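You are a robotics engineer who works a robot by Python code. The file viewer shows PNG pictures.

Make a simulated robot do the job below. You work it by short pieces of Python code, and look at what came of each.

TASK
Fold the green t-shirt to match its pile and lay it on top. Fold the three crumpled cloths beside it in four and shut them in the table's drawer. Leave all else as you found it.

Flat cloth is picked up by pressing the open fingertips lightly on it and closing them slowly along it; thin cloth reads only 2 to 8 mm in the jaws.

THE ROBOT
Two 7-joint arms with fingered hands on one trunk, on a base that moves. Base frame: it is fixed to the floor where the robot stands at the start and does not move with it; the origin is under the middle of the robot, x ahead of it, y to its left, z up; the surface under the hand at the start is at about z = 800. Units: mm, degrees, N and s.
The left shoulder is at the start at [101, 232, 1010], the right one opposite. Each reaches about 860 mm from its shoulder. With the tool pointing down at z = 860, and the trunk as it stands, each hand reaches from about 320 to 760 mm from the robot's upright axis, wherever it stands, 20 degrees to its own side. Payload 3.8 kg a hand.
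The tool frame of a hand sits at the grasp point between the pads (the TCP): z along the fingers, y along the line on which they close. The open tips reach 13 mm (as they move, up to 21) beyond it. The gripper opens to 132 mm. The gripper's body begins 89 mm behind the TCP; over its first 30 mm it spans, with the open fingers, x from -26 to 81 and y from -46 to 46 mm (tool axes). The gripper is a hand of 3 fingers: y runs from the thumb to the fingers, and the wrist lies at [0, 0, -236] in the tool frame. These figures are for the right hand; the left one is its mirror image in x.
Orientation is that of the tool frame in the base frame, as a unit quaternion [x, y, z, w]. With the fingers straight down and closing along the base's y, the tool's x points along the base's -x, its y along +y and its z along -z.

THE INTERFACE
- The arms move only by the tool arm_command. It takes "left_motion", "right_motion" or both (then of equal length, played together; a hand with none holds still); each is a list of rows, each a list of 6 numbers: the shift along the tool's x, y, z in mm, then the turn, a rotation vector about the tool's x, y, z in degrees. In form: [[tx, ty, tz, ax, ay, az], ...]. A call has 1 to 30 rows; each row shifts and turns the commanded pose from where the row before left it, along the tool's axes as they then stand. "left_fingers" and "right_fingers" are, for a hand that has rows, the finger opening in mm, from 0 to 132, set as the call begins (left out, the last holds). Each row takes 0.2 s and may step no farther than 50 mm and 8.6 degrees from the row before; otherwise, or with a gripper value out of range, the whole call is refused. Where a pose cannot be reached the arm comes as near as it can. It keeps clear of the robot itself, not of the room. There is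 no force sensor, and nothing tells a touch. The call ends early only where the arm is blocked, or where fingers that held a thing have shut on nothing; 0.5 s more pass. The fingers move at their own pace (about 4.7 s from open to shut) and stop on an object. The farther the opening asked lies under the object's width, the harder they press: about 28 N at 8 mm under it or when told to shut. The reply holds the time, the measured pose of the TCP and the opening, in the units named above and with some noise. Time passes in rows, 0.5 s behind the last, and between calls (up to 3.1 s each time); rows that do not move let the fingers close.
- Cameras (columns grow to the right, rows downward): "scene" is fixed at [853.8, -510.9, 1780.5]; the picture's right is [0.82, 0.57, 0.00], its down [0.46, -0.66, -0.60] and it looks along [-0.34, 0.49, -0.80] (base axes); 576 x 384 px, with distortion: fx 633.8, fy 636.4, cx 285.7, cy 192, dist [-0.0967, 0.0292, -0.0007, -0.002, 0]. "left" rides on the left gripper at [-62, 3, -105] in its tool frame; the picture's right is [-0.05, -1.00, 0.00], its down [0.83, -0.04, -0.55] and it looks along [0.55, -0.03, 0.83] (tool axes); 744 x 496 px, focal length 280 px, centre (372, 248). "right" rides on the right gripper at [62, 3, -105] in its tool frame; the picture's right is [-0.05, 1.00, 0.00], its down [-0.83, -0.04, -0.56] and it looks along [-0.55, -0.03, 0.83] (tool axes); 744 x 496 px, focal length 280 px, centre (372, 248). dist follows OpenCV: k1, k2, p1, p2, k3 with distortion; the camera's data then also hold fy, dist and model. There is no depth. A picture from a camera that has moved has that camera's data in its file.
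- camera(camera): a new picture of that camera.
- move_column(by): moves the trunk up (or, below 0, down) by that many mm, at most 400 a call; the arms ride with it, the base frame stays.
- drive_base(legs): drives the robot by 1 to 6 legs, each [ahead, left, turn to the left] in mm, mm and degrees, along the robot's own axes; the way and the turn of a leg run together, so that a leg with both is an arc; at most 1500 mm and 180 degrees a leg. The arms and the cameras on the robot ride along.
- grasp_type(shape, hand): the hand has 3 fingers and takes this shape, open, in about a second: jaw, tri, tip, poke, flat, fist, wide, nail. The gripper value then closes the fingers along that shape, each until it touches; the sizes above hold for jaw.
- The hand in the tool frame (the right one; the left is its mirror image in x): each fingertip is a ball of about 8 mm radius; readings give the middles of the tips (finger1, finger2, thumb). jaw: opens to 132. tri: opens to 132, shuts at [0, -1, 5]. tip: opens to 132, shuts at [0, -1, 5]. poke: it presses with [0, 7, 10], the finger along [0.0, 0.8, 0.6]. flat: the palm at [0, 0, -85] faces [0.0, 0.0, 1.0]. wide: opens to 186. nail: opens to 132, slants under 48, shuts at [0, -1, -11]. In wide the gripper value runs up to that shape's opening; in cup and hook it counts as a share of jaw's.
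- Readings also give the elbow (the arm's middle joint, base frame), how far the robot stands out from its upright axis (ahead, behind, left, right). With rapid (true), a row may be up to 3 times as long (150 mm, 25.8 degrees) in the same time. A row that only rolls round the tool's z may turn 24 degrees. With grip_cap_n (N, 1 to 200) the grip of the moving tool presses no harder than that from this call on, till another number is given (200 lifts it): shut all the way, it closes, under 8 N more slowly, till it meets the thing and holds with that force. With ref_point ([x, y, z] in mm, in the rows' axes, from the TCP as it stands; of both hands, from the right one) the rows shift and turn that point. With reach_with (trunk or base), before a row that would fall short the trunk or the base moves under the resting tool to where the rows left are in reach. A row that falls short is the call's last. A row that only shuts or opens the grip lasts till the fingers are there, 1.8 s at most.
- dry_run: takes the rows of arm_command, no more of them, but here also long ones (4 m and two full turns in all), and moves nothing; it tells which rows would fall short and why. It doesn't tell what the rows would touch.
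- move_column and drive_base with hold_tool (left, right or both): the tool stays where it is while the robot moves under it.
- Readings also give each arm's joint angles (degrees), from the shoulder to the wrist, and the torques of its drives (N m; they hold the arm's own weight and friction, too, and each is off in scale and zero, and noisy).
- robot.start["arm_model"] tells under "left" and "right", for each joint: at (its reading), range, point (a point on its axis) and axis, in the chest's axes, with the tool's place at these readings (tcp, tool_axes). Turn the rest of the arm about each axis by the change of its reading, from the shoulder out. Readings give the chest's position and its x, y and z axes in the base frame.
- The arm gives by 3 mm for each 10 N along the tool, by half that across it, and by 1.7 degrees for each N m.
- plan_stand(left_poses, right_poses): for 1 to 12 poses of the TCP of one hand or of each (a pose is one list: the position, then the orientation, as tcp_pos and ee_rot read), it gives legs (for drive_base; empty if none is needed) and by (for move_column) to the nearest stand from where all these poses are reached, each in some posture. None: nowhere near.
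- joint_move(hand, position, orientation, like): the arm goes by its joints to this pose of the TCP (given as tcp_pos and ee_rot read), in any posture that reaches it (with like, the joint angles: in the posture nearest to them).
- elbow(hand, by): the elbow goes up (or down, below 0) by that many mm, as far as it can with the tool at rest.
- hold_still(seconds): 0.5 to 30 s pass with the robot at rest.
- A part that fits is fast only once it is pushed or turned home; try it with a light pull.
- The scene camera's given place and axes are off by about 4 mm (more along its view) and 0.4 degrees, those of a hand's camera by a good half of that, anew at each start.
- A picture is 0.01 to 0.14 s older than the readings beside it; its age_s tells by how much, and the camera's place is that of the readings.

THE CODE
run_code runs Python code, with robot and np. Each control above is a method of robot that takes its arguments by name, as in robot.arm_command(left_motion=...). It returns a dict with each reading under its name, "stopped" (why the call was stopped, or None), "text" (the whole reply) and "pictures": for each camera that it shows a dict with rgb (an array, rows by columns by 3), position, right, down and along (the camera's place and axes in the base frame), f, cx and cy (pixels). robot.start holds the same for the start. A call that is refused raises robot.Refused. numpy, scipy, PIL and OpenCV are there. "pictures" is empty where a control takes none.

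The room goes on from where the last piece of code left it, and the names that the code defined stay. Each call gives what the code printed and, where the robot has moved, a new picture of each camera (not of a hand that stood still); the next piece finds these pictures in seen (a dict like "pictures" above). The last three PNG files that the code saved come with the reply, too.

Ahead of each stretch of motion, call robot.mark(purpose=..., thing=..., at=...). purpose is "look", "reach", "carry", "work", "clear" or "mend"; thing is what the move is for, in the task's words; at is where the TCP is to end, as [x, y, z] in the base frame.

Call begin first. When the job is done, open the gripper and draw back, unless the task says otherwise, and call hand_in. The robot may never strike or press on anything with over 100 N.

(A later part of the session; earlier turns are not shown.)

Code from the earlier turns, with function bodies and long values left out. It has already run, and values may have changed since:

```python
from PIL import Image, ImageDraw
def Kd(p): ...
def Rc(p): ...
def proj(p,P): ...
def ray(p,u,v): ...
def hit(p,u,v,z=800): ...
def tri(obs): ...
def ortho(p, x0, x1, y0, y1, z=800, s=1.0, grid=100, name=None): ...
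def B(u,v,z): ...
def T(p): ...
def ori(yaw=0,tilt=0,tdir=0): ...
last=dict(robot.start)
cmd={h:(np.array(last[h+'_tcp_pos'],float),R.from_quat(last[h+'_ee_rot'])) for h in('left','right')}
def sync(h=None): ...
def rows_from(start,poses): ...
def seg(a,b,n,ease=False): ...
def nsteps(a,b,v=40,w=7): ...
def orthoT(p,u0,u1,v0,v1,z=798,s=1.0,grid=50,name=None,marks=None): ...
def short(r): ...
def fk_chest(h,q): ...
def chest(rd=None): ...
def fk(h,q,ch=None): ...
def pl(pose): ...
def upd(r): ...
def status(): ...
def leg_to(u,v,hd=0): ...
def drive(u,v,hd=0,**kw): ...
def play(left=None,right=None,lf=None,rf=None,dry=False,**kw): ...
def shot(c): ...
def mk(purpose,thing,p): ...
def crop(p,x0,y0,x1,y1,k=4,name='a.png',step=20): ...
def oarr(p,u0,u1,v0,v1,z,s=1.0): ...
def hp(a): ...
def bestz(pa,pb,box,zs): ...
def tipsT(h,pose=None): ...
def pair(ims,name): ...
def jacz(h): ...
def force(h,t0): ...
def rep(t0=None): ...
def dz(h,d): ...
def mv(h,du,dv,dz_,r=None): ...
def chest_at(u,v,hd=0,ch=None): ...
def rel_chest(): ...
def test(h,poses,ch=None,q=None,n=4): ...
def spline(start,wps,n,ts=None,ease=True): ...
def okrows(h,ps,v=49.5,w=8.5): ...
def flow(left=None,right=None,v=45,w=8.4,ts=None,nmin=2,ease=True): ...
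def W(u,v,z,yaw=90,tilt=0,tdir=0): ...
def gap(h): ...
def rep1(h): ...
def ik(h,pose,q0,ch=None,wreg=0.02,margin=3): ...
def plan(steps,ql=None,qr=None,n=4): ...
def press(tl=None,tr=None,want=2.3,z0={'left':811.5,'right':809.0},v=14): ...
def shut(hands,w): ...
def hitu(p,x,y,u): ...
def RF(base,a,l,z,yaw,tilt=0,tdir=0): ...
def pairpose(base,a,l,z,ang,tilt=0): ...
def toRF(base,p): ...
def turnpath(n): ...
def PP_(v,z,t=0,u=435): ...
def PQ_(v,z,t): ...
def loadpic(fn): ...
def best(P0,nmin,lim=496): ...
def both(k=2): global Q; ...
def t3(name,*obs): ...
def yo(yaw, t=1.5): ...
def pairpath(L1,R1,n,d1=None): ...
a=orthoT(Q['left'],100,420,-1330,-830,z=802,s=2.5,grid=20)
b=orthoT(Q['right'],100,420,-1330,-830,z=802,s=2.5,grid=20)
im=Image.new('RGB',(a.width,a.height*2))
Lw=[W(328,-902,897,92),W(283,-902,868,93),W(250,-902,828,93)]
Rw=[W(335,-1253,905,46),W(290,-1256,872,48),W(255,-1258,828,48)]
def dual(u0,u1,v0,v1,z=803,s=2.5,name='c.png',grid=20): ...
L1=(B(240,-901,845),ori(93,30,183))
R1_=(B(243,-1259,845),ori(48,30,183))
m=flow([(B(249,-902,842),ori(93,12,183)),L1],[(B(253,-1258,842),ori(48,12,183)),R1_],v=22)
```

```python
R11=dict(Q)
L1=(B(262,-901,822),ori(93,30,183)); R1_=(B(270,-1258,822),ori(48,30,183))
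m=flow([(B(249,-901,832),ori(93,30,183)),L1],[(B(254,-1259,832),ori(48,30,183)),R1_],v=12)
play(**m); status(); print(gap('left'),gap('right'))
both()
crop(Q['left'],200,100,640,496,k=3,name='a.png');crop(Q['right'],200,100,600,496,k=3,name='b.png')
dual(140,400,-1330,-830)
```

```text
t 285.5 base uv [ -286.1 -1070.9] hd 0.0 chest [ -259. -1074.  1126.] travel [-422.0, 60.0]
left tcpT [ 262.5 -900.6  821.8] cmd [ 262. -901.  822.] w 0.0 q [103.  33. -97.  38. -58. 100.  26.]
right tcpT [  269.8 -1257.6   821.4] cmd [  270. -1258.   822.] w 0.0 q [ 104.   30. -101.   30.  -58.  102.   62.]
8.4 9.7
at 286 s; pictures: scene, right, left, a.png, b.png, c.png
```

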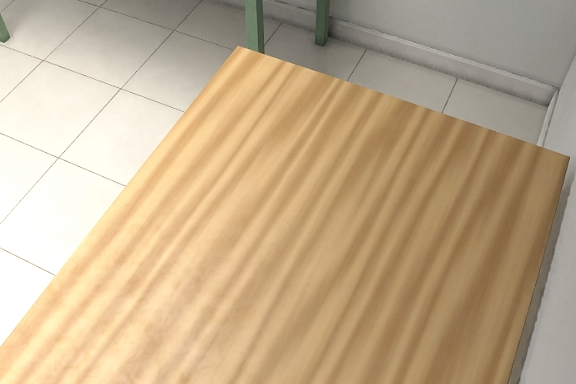

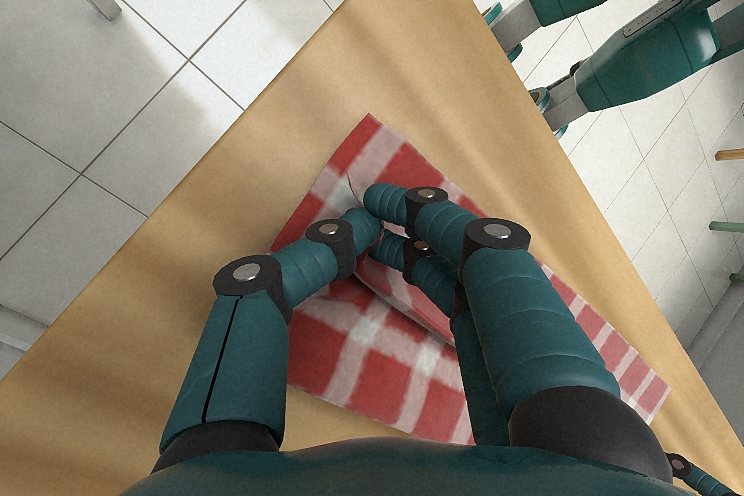

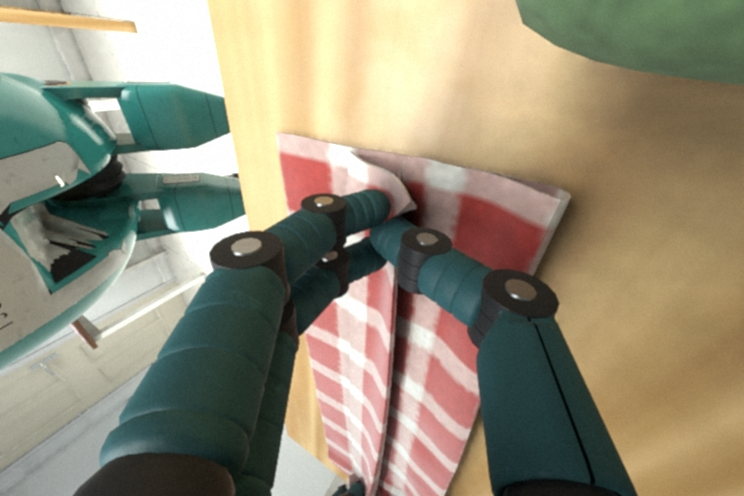

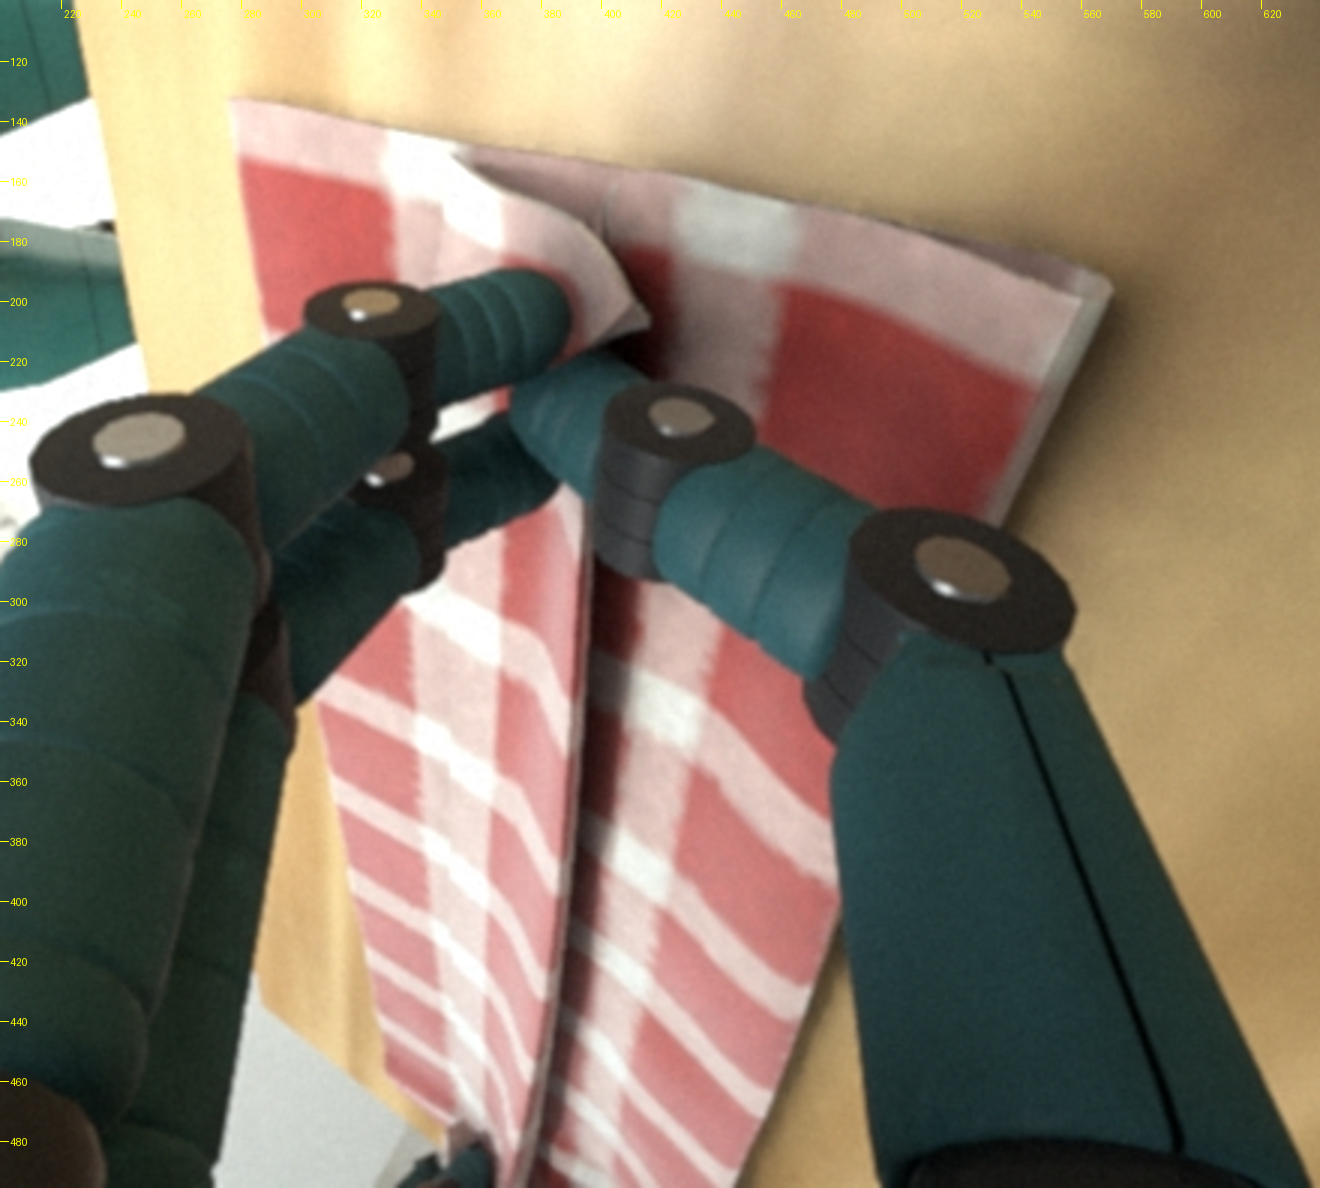

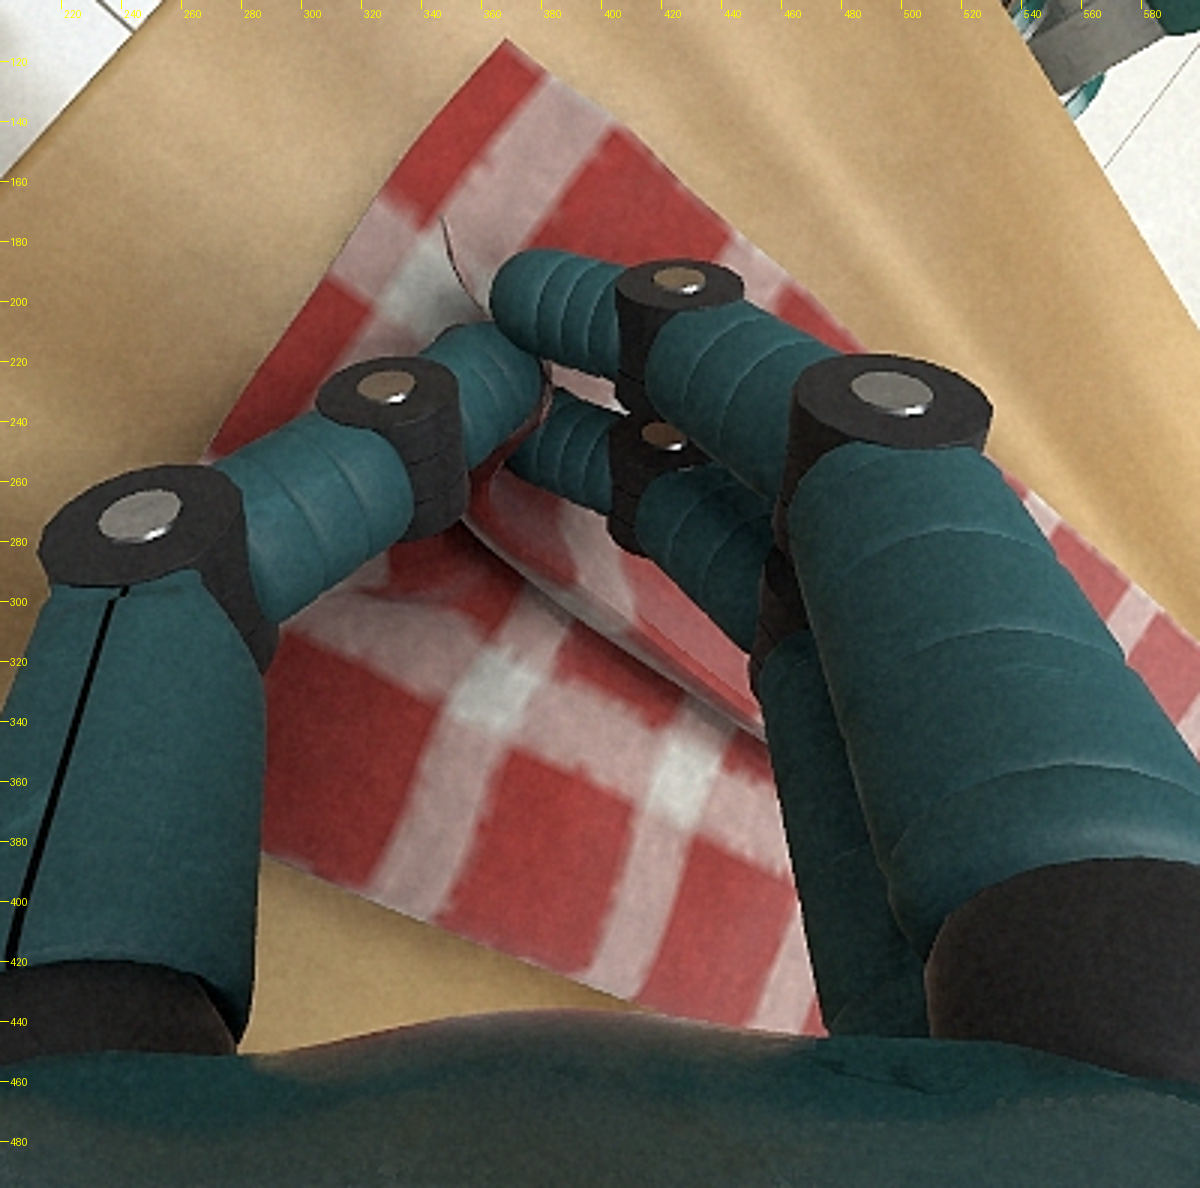

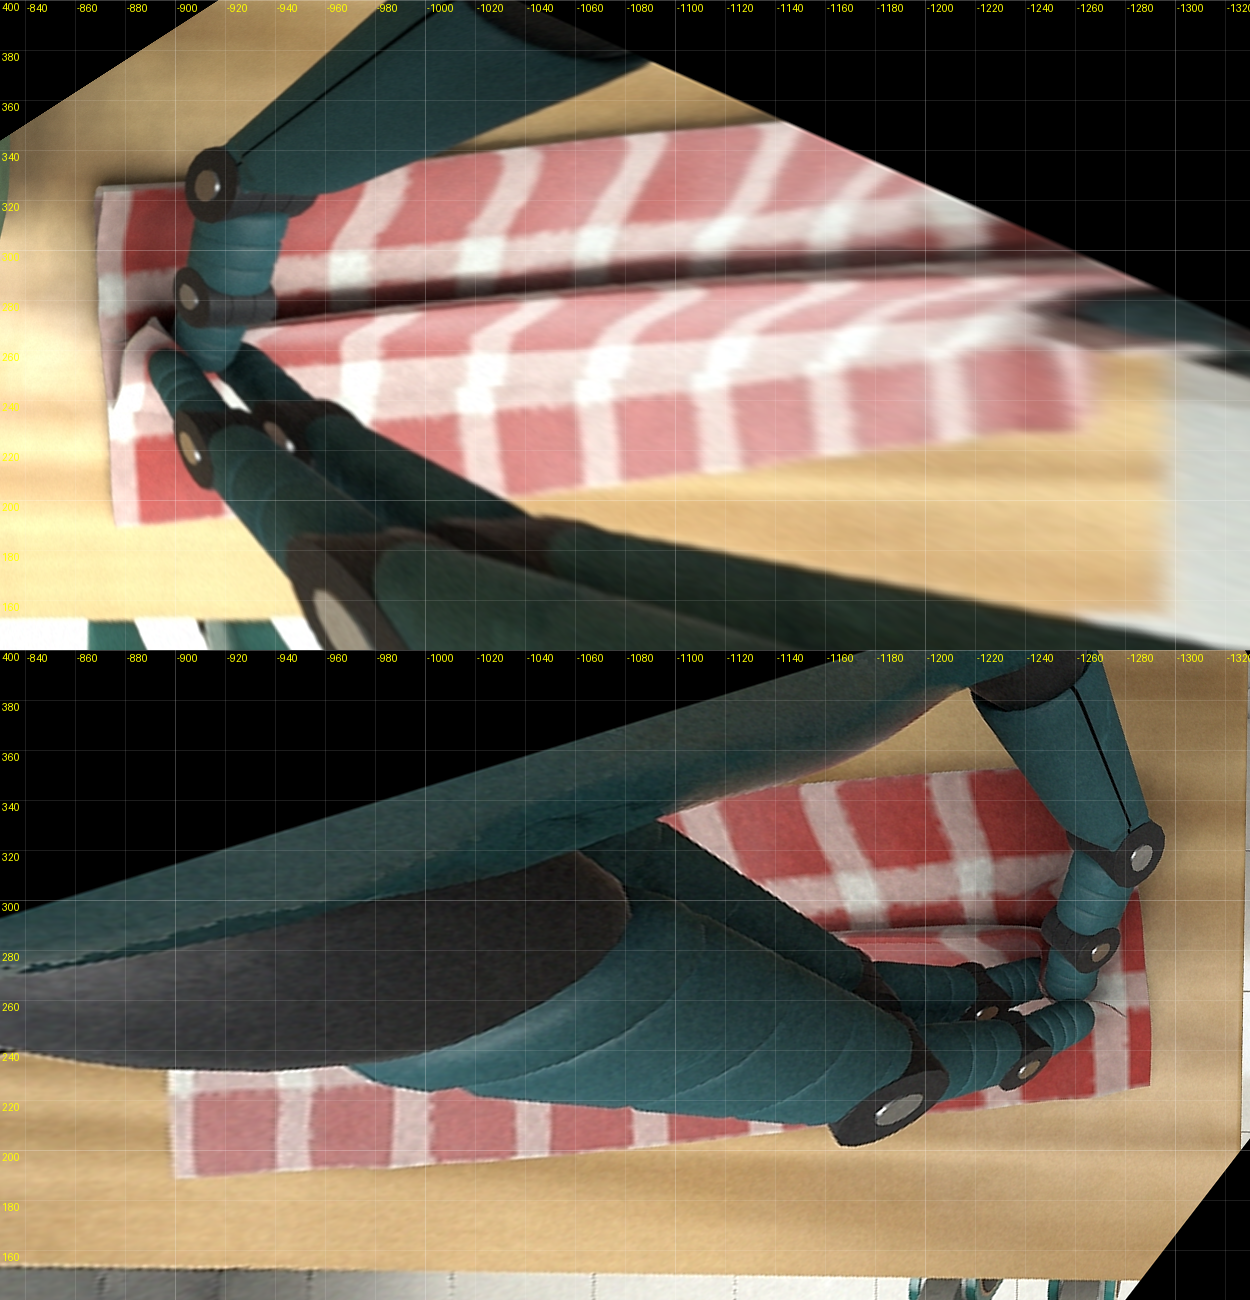

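```python
R12=dict(Q)
L1=(B(235,-901,823),ori(93,30,183)); R1_=(B(250,-1259,824),ori(48,30,183))
m=flow([L1],[R1_],v=9)
play(**m)
both(); R13=dict(Q)
crop(Q['left'],200,100,640,496,k=3,name='a.png');crop(Q['right'],200,100,600,496,k=3,name='b.png')
dual(140,400,-1330,-830)
```

```text
at 287 s; pictures: scene, right, left, a.png, b.png, c.png
```

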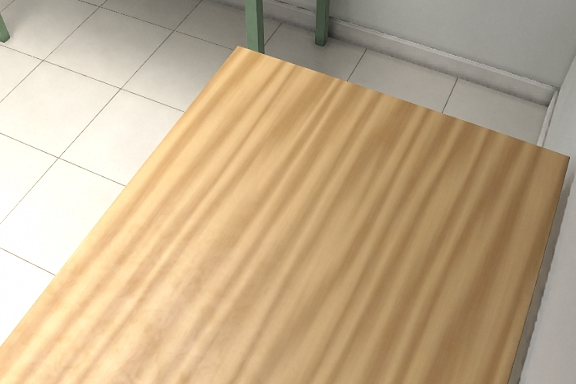

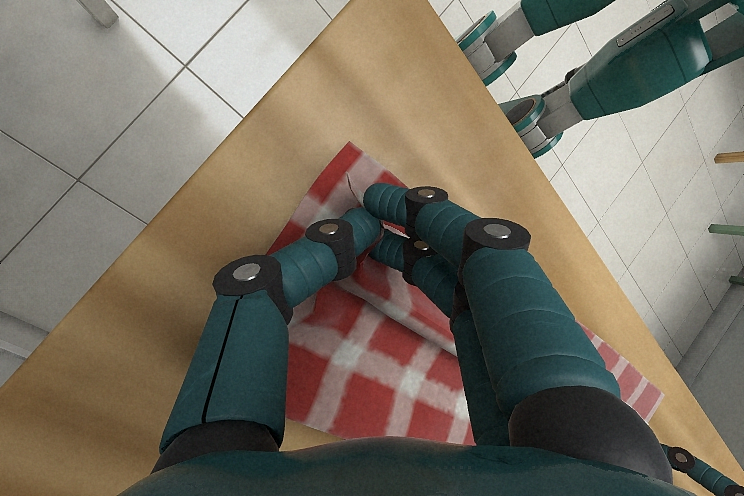

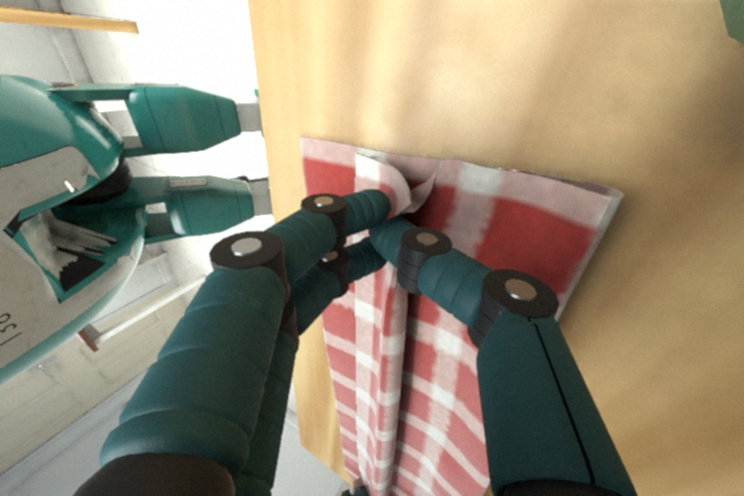

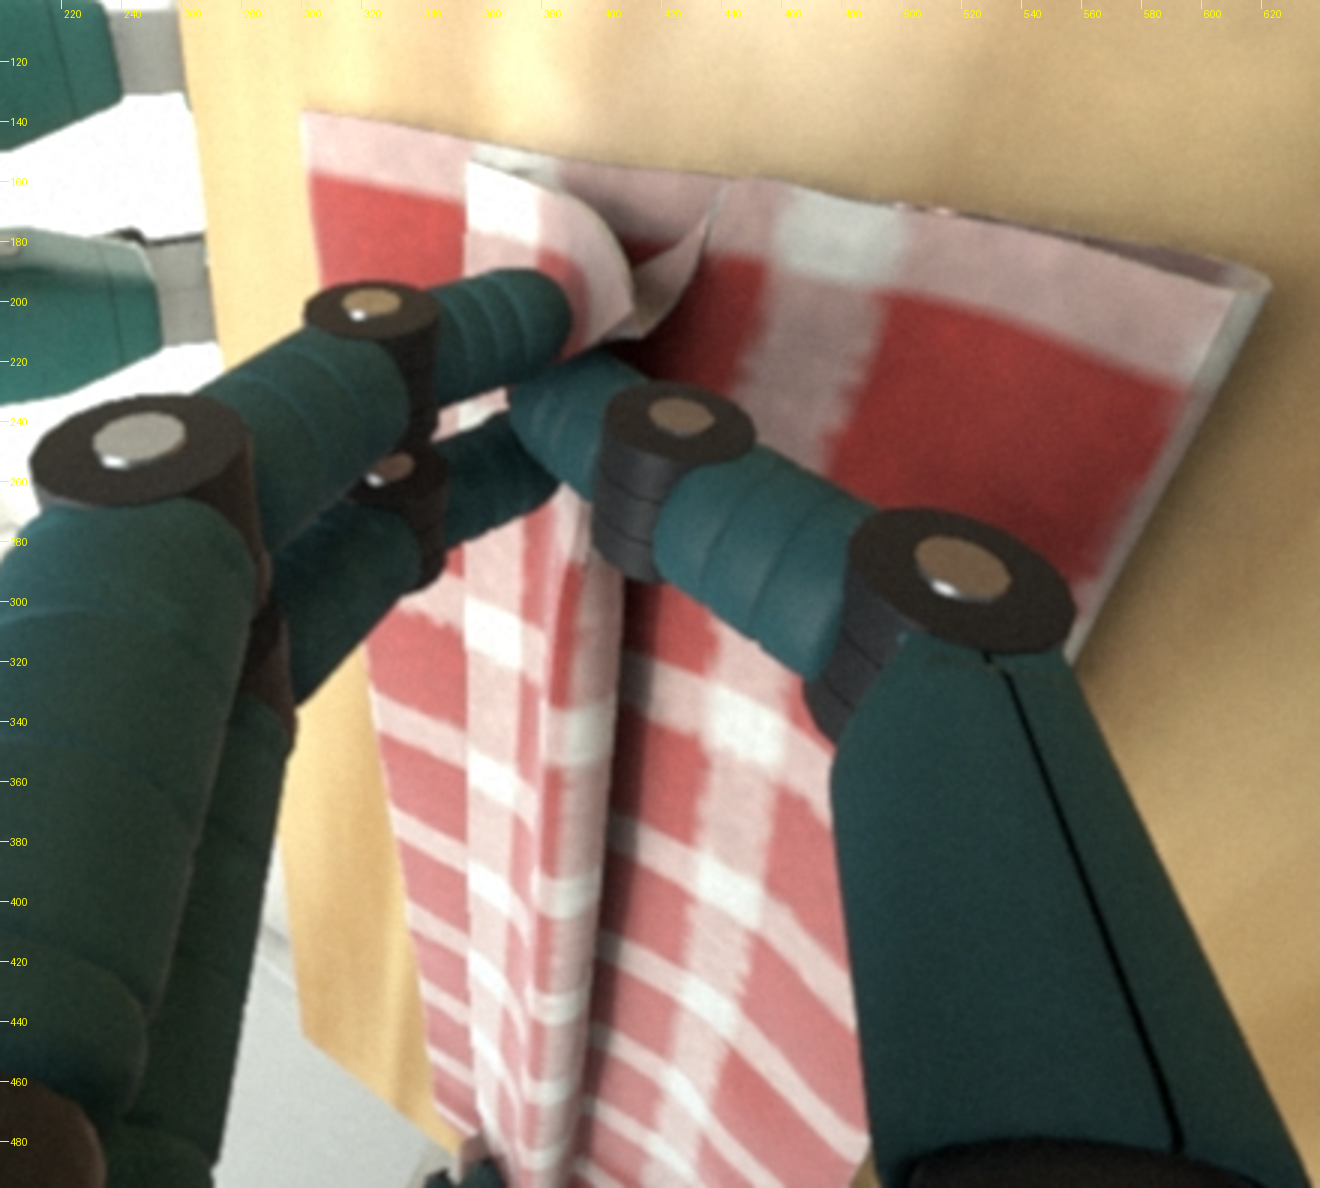

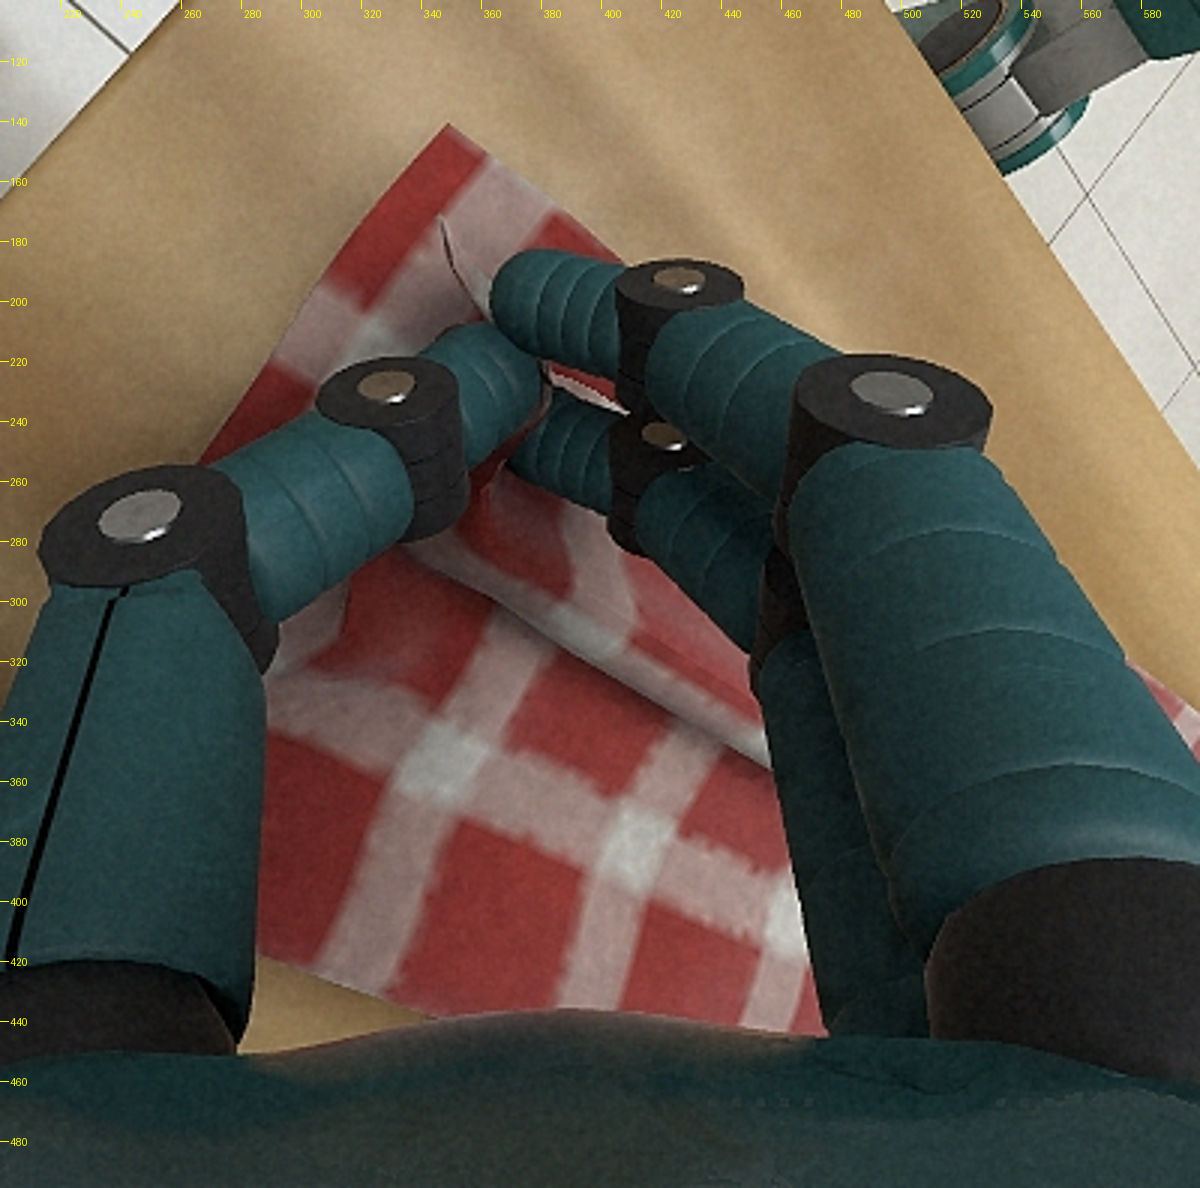

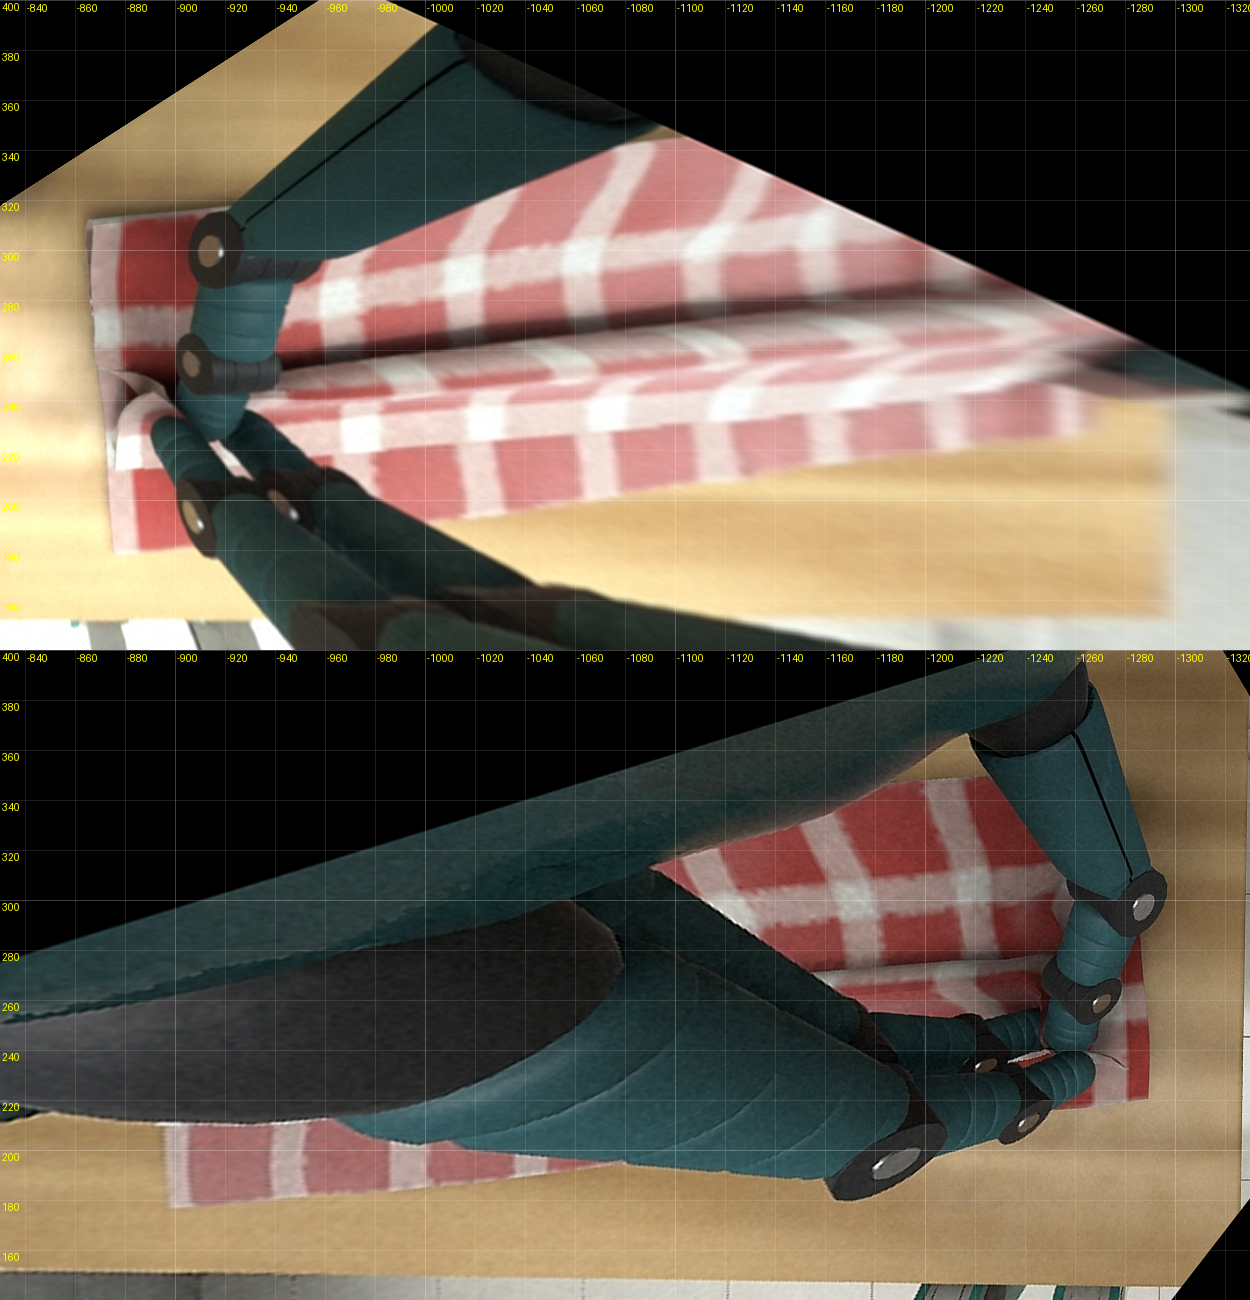

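```python
mk('clear','red cloth',B(240,-915,960))
Ls=seg(cmd['left'],W(231,-901,823,93),5)+seg(W(231,-901,823,93),W(229,-901,826,93),3)
Rs=seg(cmd['right'],W(247,-1259,824,50),5)+seg(W(247,-1259,824,50),W(246,-1259,827,50),3)
Ls+=seg(Ls[-1],W(235,-905,880,92),3,ease=True)+seg(W(235,-905,880,92),W(260,-915,985,90),4,ease=True)
Rs+=seg(Rs[-1],W(248,-1257,880,58),3,ease=True)+seg(W(248,-1257,880,58),W(275,-1235,985,80),4,ease=True)
play(left=Ls,right=Rs,lf=48,rf=48); status()
both(); R14=dict(Q)
dual(140,400,-1330,-830)
```

```text
t 290.2 base uv [ -286.1 -1071. ] hd 0.0 chest [ -259. -1074.  1124.] travel [-422.0, 60.0]
left tcpT [ 260.7 -914.7  985.4] cmd [ 260. -915.  985.] w 48.5 q [126.  60. -96.  89. -69.  82.  52.]
right tcpT [  274.2 -1235.5   984.9] cmd [  275. -1235.   985.] w 49.3 q [125.  58. -96.  84. -68.  83.  59.]
at 290 s; pictures: scene, right, left, c.png
```

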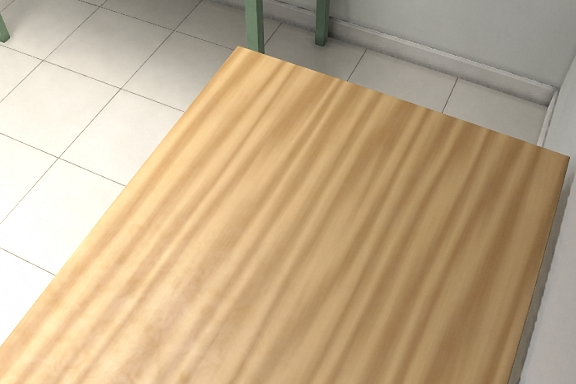

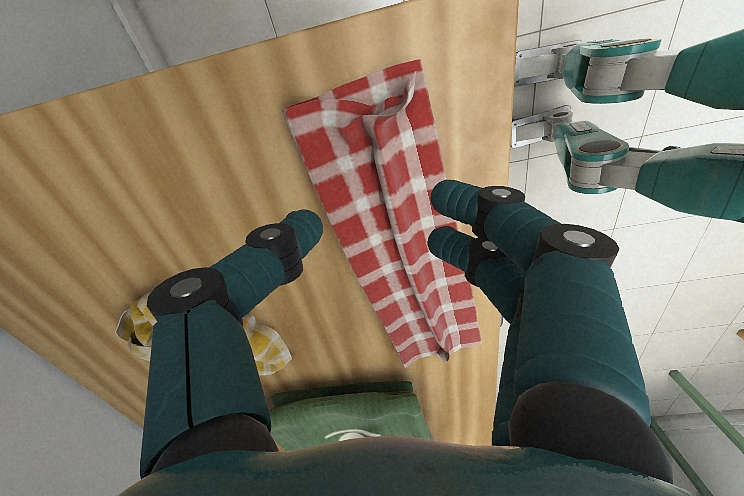

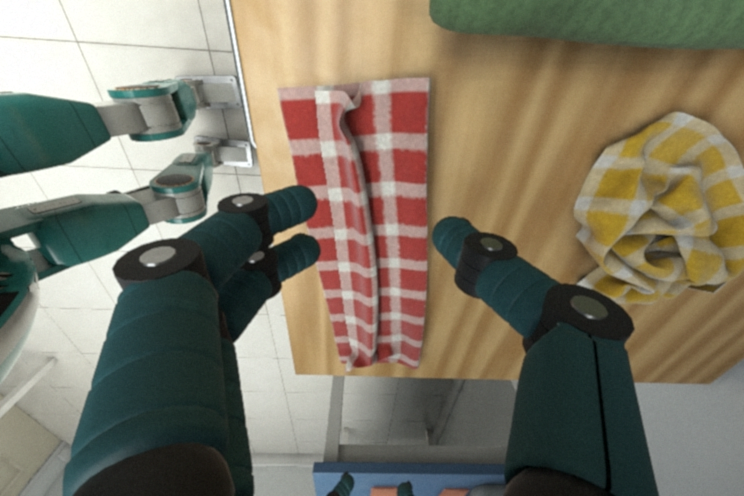

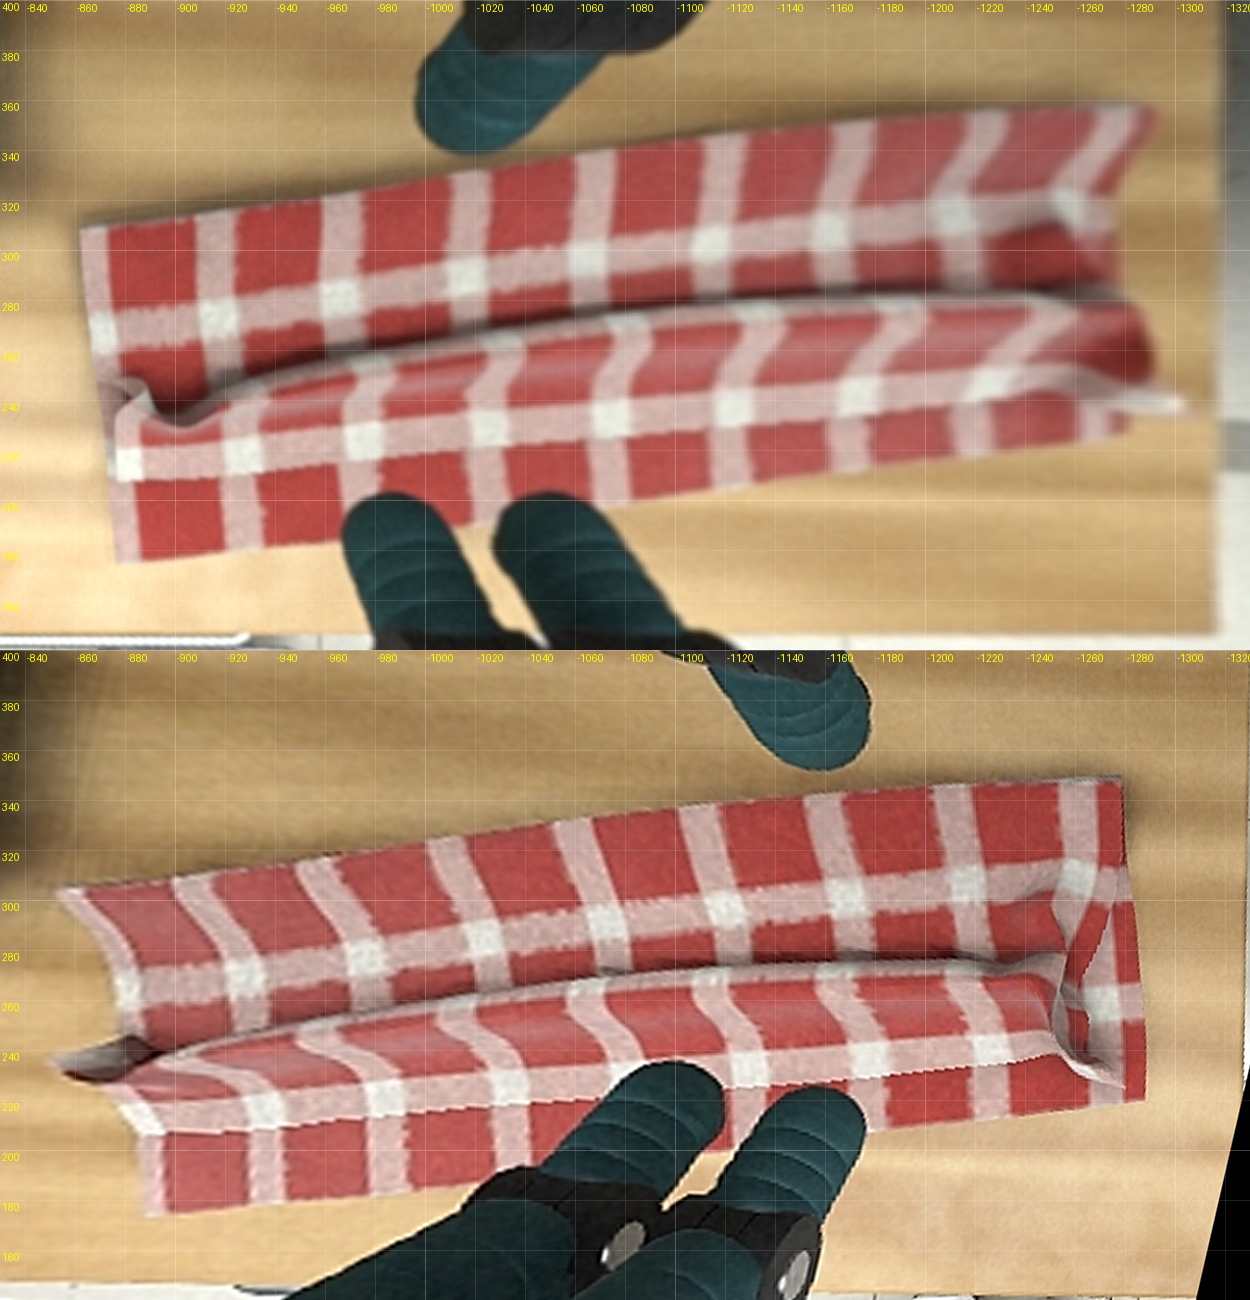

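```python
crop(Q['right'],275,50,455,200,k=7,name='a.png',step=10)
crop(Q['left'],270,65,440,200,k=7,name='b.png',step=10)
l,r_=Q['left'],Q['right']
t3('C tip',(r_,413,72),(l,348,371))
t3('ridge i4',(r_,390,212),(l,372,262))
t3('lip i4',(r_,415,222),(l,343,268))
t3('s2 i4',(r_,376,238),(l,392,264))
t3('fold i4',(r_,346,255),(l,427,267))
```

```text
C tip [  234.4 -1280.4   818.7] [[-6.6, 2.0], [-3.3, 0.3]]
ridge i4 [  273.3 -1116.8   734. ] [[1.0, -0.2], [1.0, 0.1]]
lip i4 [  236.3 -1108.7   762.2] [[6.0, -0.8], [5.4, 0.1]]
s2 i4 [  299.9 -1097.2   763.5] [[-0.0, 0.0], [-0.0, 0.0]]
fold i4 [  345.6 -1088.6   778.4] [[-1.3, 0.5], [-1.3, -0.2]]
at 290 s; pictures: a.png, b.png
```

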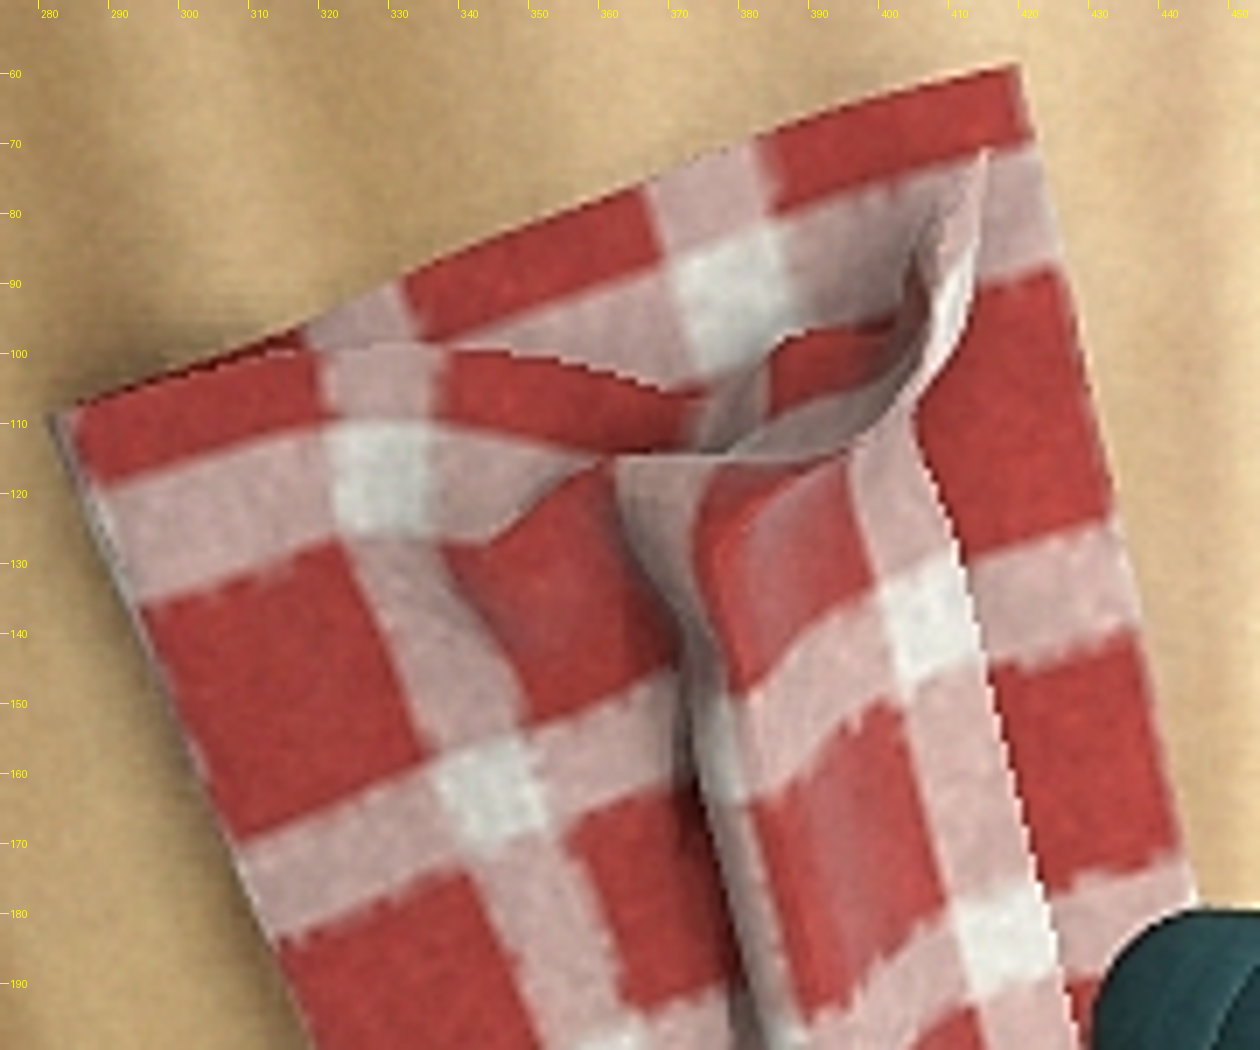

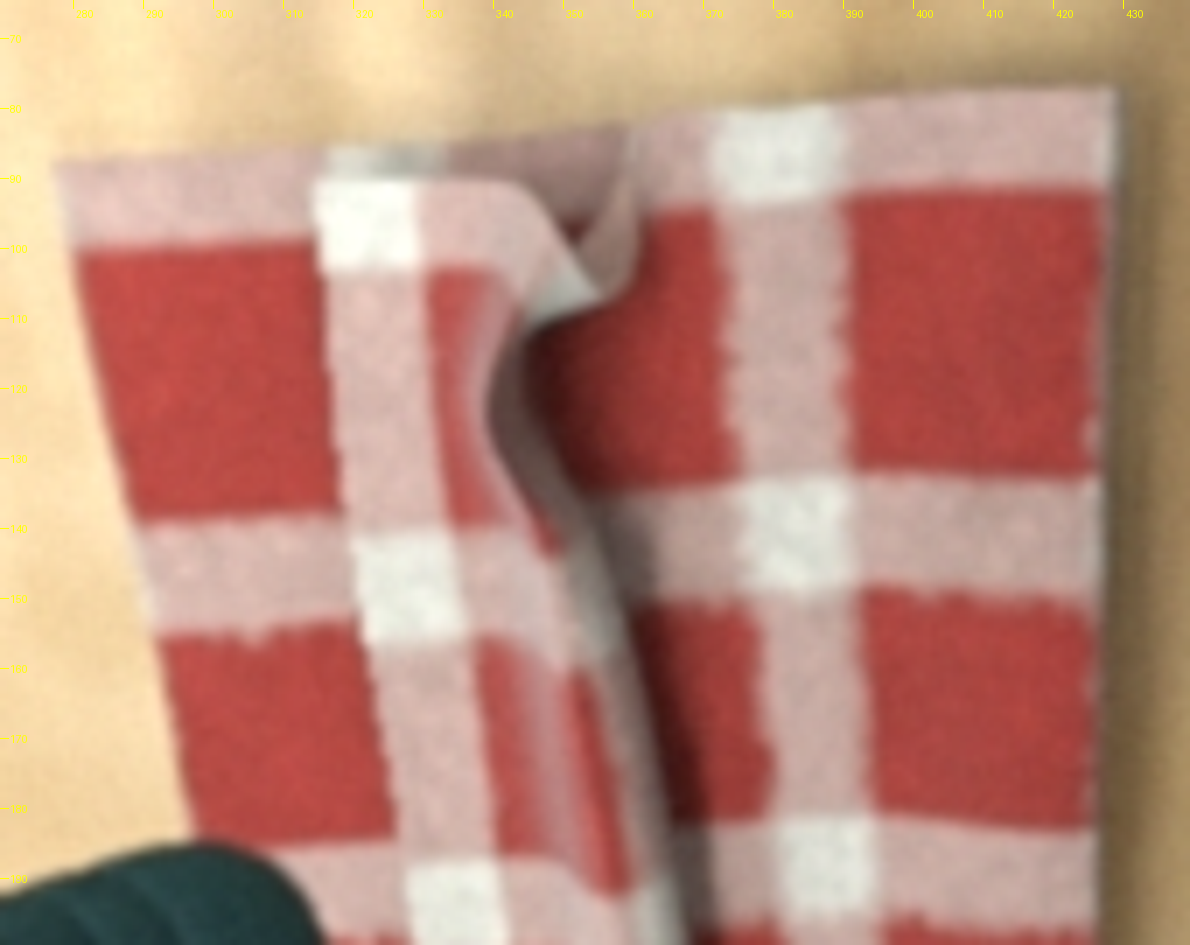

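```python
mk('work','pleat in the red cloth',B(244,-932,813))
tl=(244.5,-932,yo(98,1.7)); tr=(268,-1226,yo(95,1.7))
m=flow([(B(tl[0],tl[1],835),tl[2])],[(B(tr[0],tr[1],835),tr[2])],v=38)
m['left']+=seg(m['left'][-1],(B(tl[0],tl[1],813),tl[2]),4,ease=True)
m['right']+=seg(m['right'][-1],(B(tr[0],tr[1],812),tr[2]),4,ease=True)
play(**m,lf=36,rf=36)
def lags():
    for h in cmd: print(h,'lag',round(last[h+'_tcp_pos'][2]-cmd[h][0][2],1),np.round(T(np.array(last[h+'_tcp_pos'])),1),last[h+'_fingertips'],last[h+'_width'])
lags()
```

```text
left lag 0.1 [ 244.3 -932.4  813.1] [[-12.2, 26.3, 4.7], [11.9, 25.9, 5.1], [-0.3, -27.0, 3.6]] 36.7
right lag 0.2 [  268.  -1225.9   812.2] [[11.8, 26.5, 5.1], [-11.2, 26.6, 4.7], [-0.3, -28.0, 3.6]] 35.5
at 293 s; pictures: scene, right, left
```

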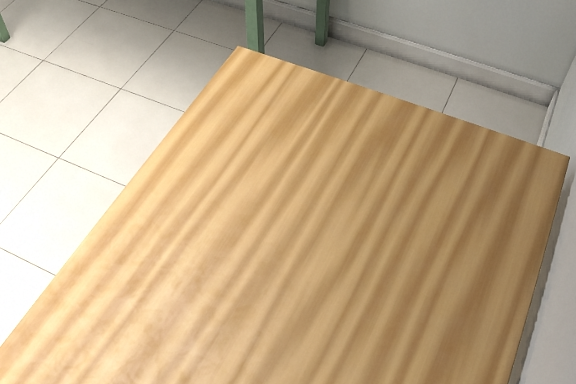

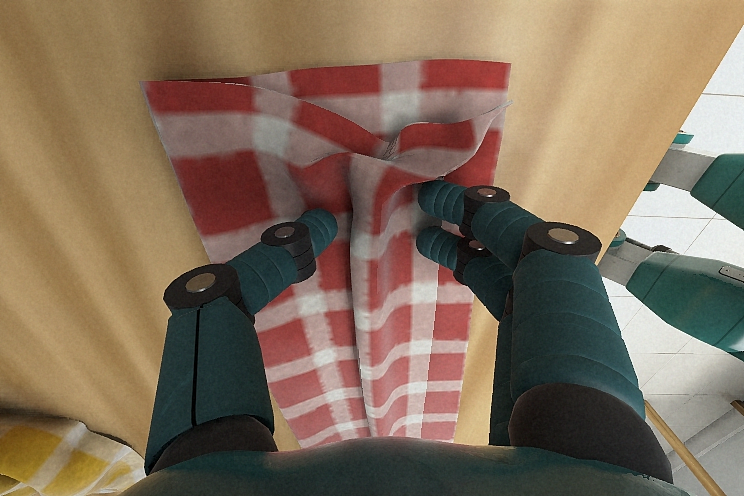

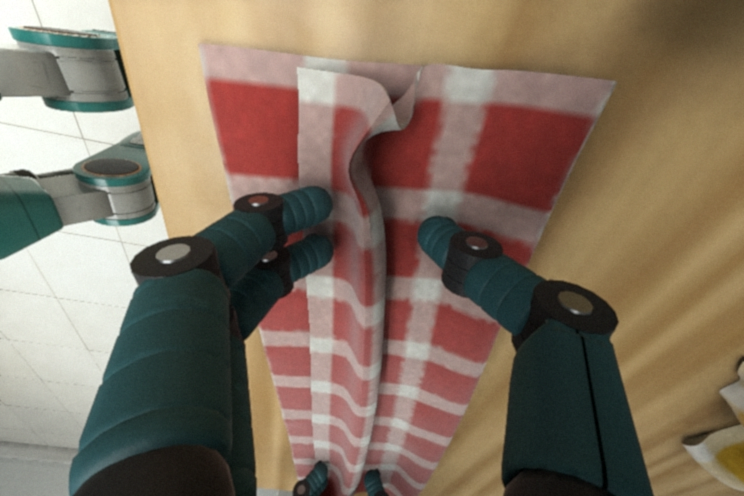

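```python
a=(B(244.5,-932,812),yo(98,1.7)); b=(B(270,-1226,811),yo(95,1.7))
play(left=[a],right=[b]); lags()
a2=(B(243,-932,812.4),yo(98,1.0)); b2=(B(270,-1226,811.4),yo(95,1.0))
play(left=seg(a,a2,9),right=seg(b,b2,9),lf=82,rf=80); lags()
```

```text
left lag 0.5 [ 244.4 -932.4  812.5] [[-12.2, 26.3, 4.7], [11.9, 25.9, 5.1], [-0.3, -27.0, 3.6]] 36.7
right lag 0.6 [  269.2 -1226.5   811.6] [[11.8, 26.5, 5.1], [-11.2, 26.6, 4.7], [-0.3, -28.0, 3.6]] 35.5
left lag 0.2 [ 242.8 -932.8  812.6] [[-12.8, 48.0, 3.9], [12.4, 49.1, 5.6], [0.7, -50.3, 3.7]] 83.0
right lag -0.2 [  269.4 -1226.5   811.2] [[11.9, 24.0, 5.8], [-12.0, 29.2, 4.6], [0.6, -25.8, 4.8]] 36.6
at 296 s; pictures: scene, left
```

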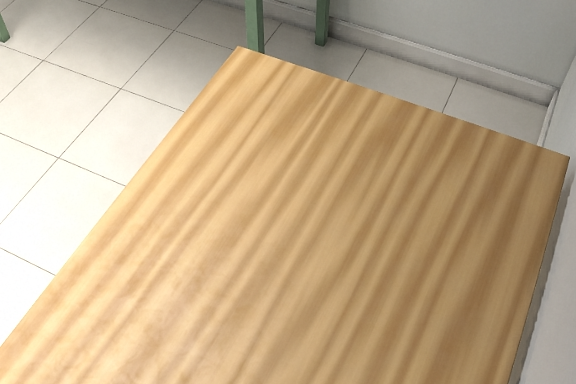

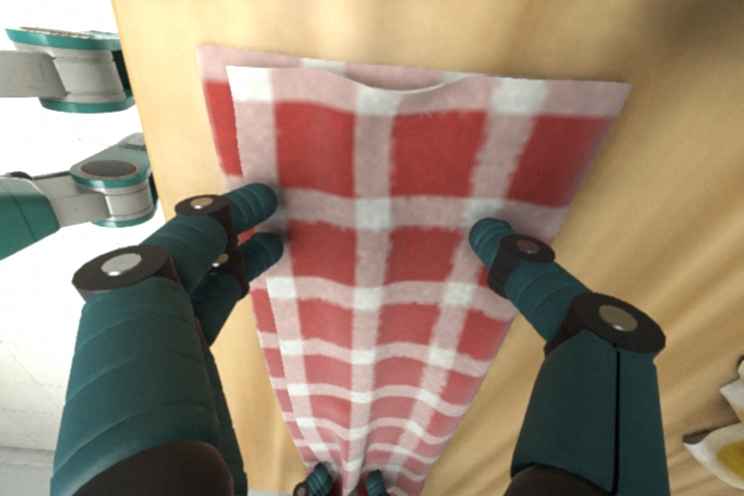

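```python
for it in range(3):
    play(right=[dz('right',0.6)]*4,rf=80); lags()
    if last['right_width']>45: break
if last['right_width']<76 and last['right_width']>45:
    play(right=[cmd['right']]*4); lags()
both()
```

```text
left lag 0.2 [ 242.8 -932.8  812.6] [[-12.8, 48.0, 3.9], [12.4, 49.1, 5.6], [0.7, -50.3, 3.7]] 83.0
right lag -0.7 [  269.4 -1226.5   811.3] [[11.9, 24.0, 5.8], [-12.0, 29.2, 4.6], [0.6, -25.8, 4.8]] 36.6
left lag 0.2 [ 242.8 -932.8  812.6] [[-12.8, 48.0, 3.9], [12.4, 49.1, 5.6], [0.7, -50.3, 3.7]] 83.0
right lag -0.3 [  269.6 -1226.5   812.3] [[11.9, 24.0, 5.8], [-12.0, 29.2, 4.6], [0.6, -25.8, 4.8]] 36.4
left lag 0.2 [ 242.8 -932.8  812.6] [[-12.8, 48.0, 3.9], [12.4, 49.1, 5.6], [0.7, -50.3, 3.7]] 83.0
right lag -0.9 [  269.6 -1226.6   812.3] [[11.9, 24.0, 5.8], [-12.0, 29.2, 4.6], [0.6, -25.8, 4.8]] 36.4
at 298 s; pictures: scene
```

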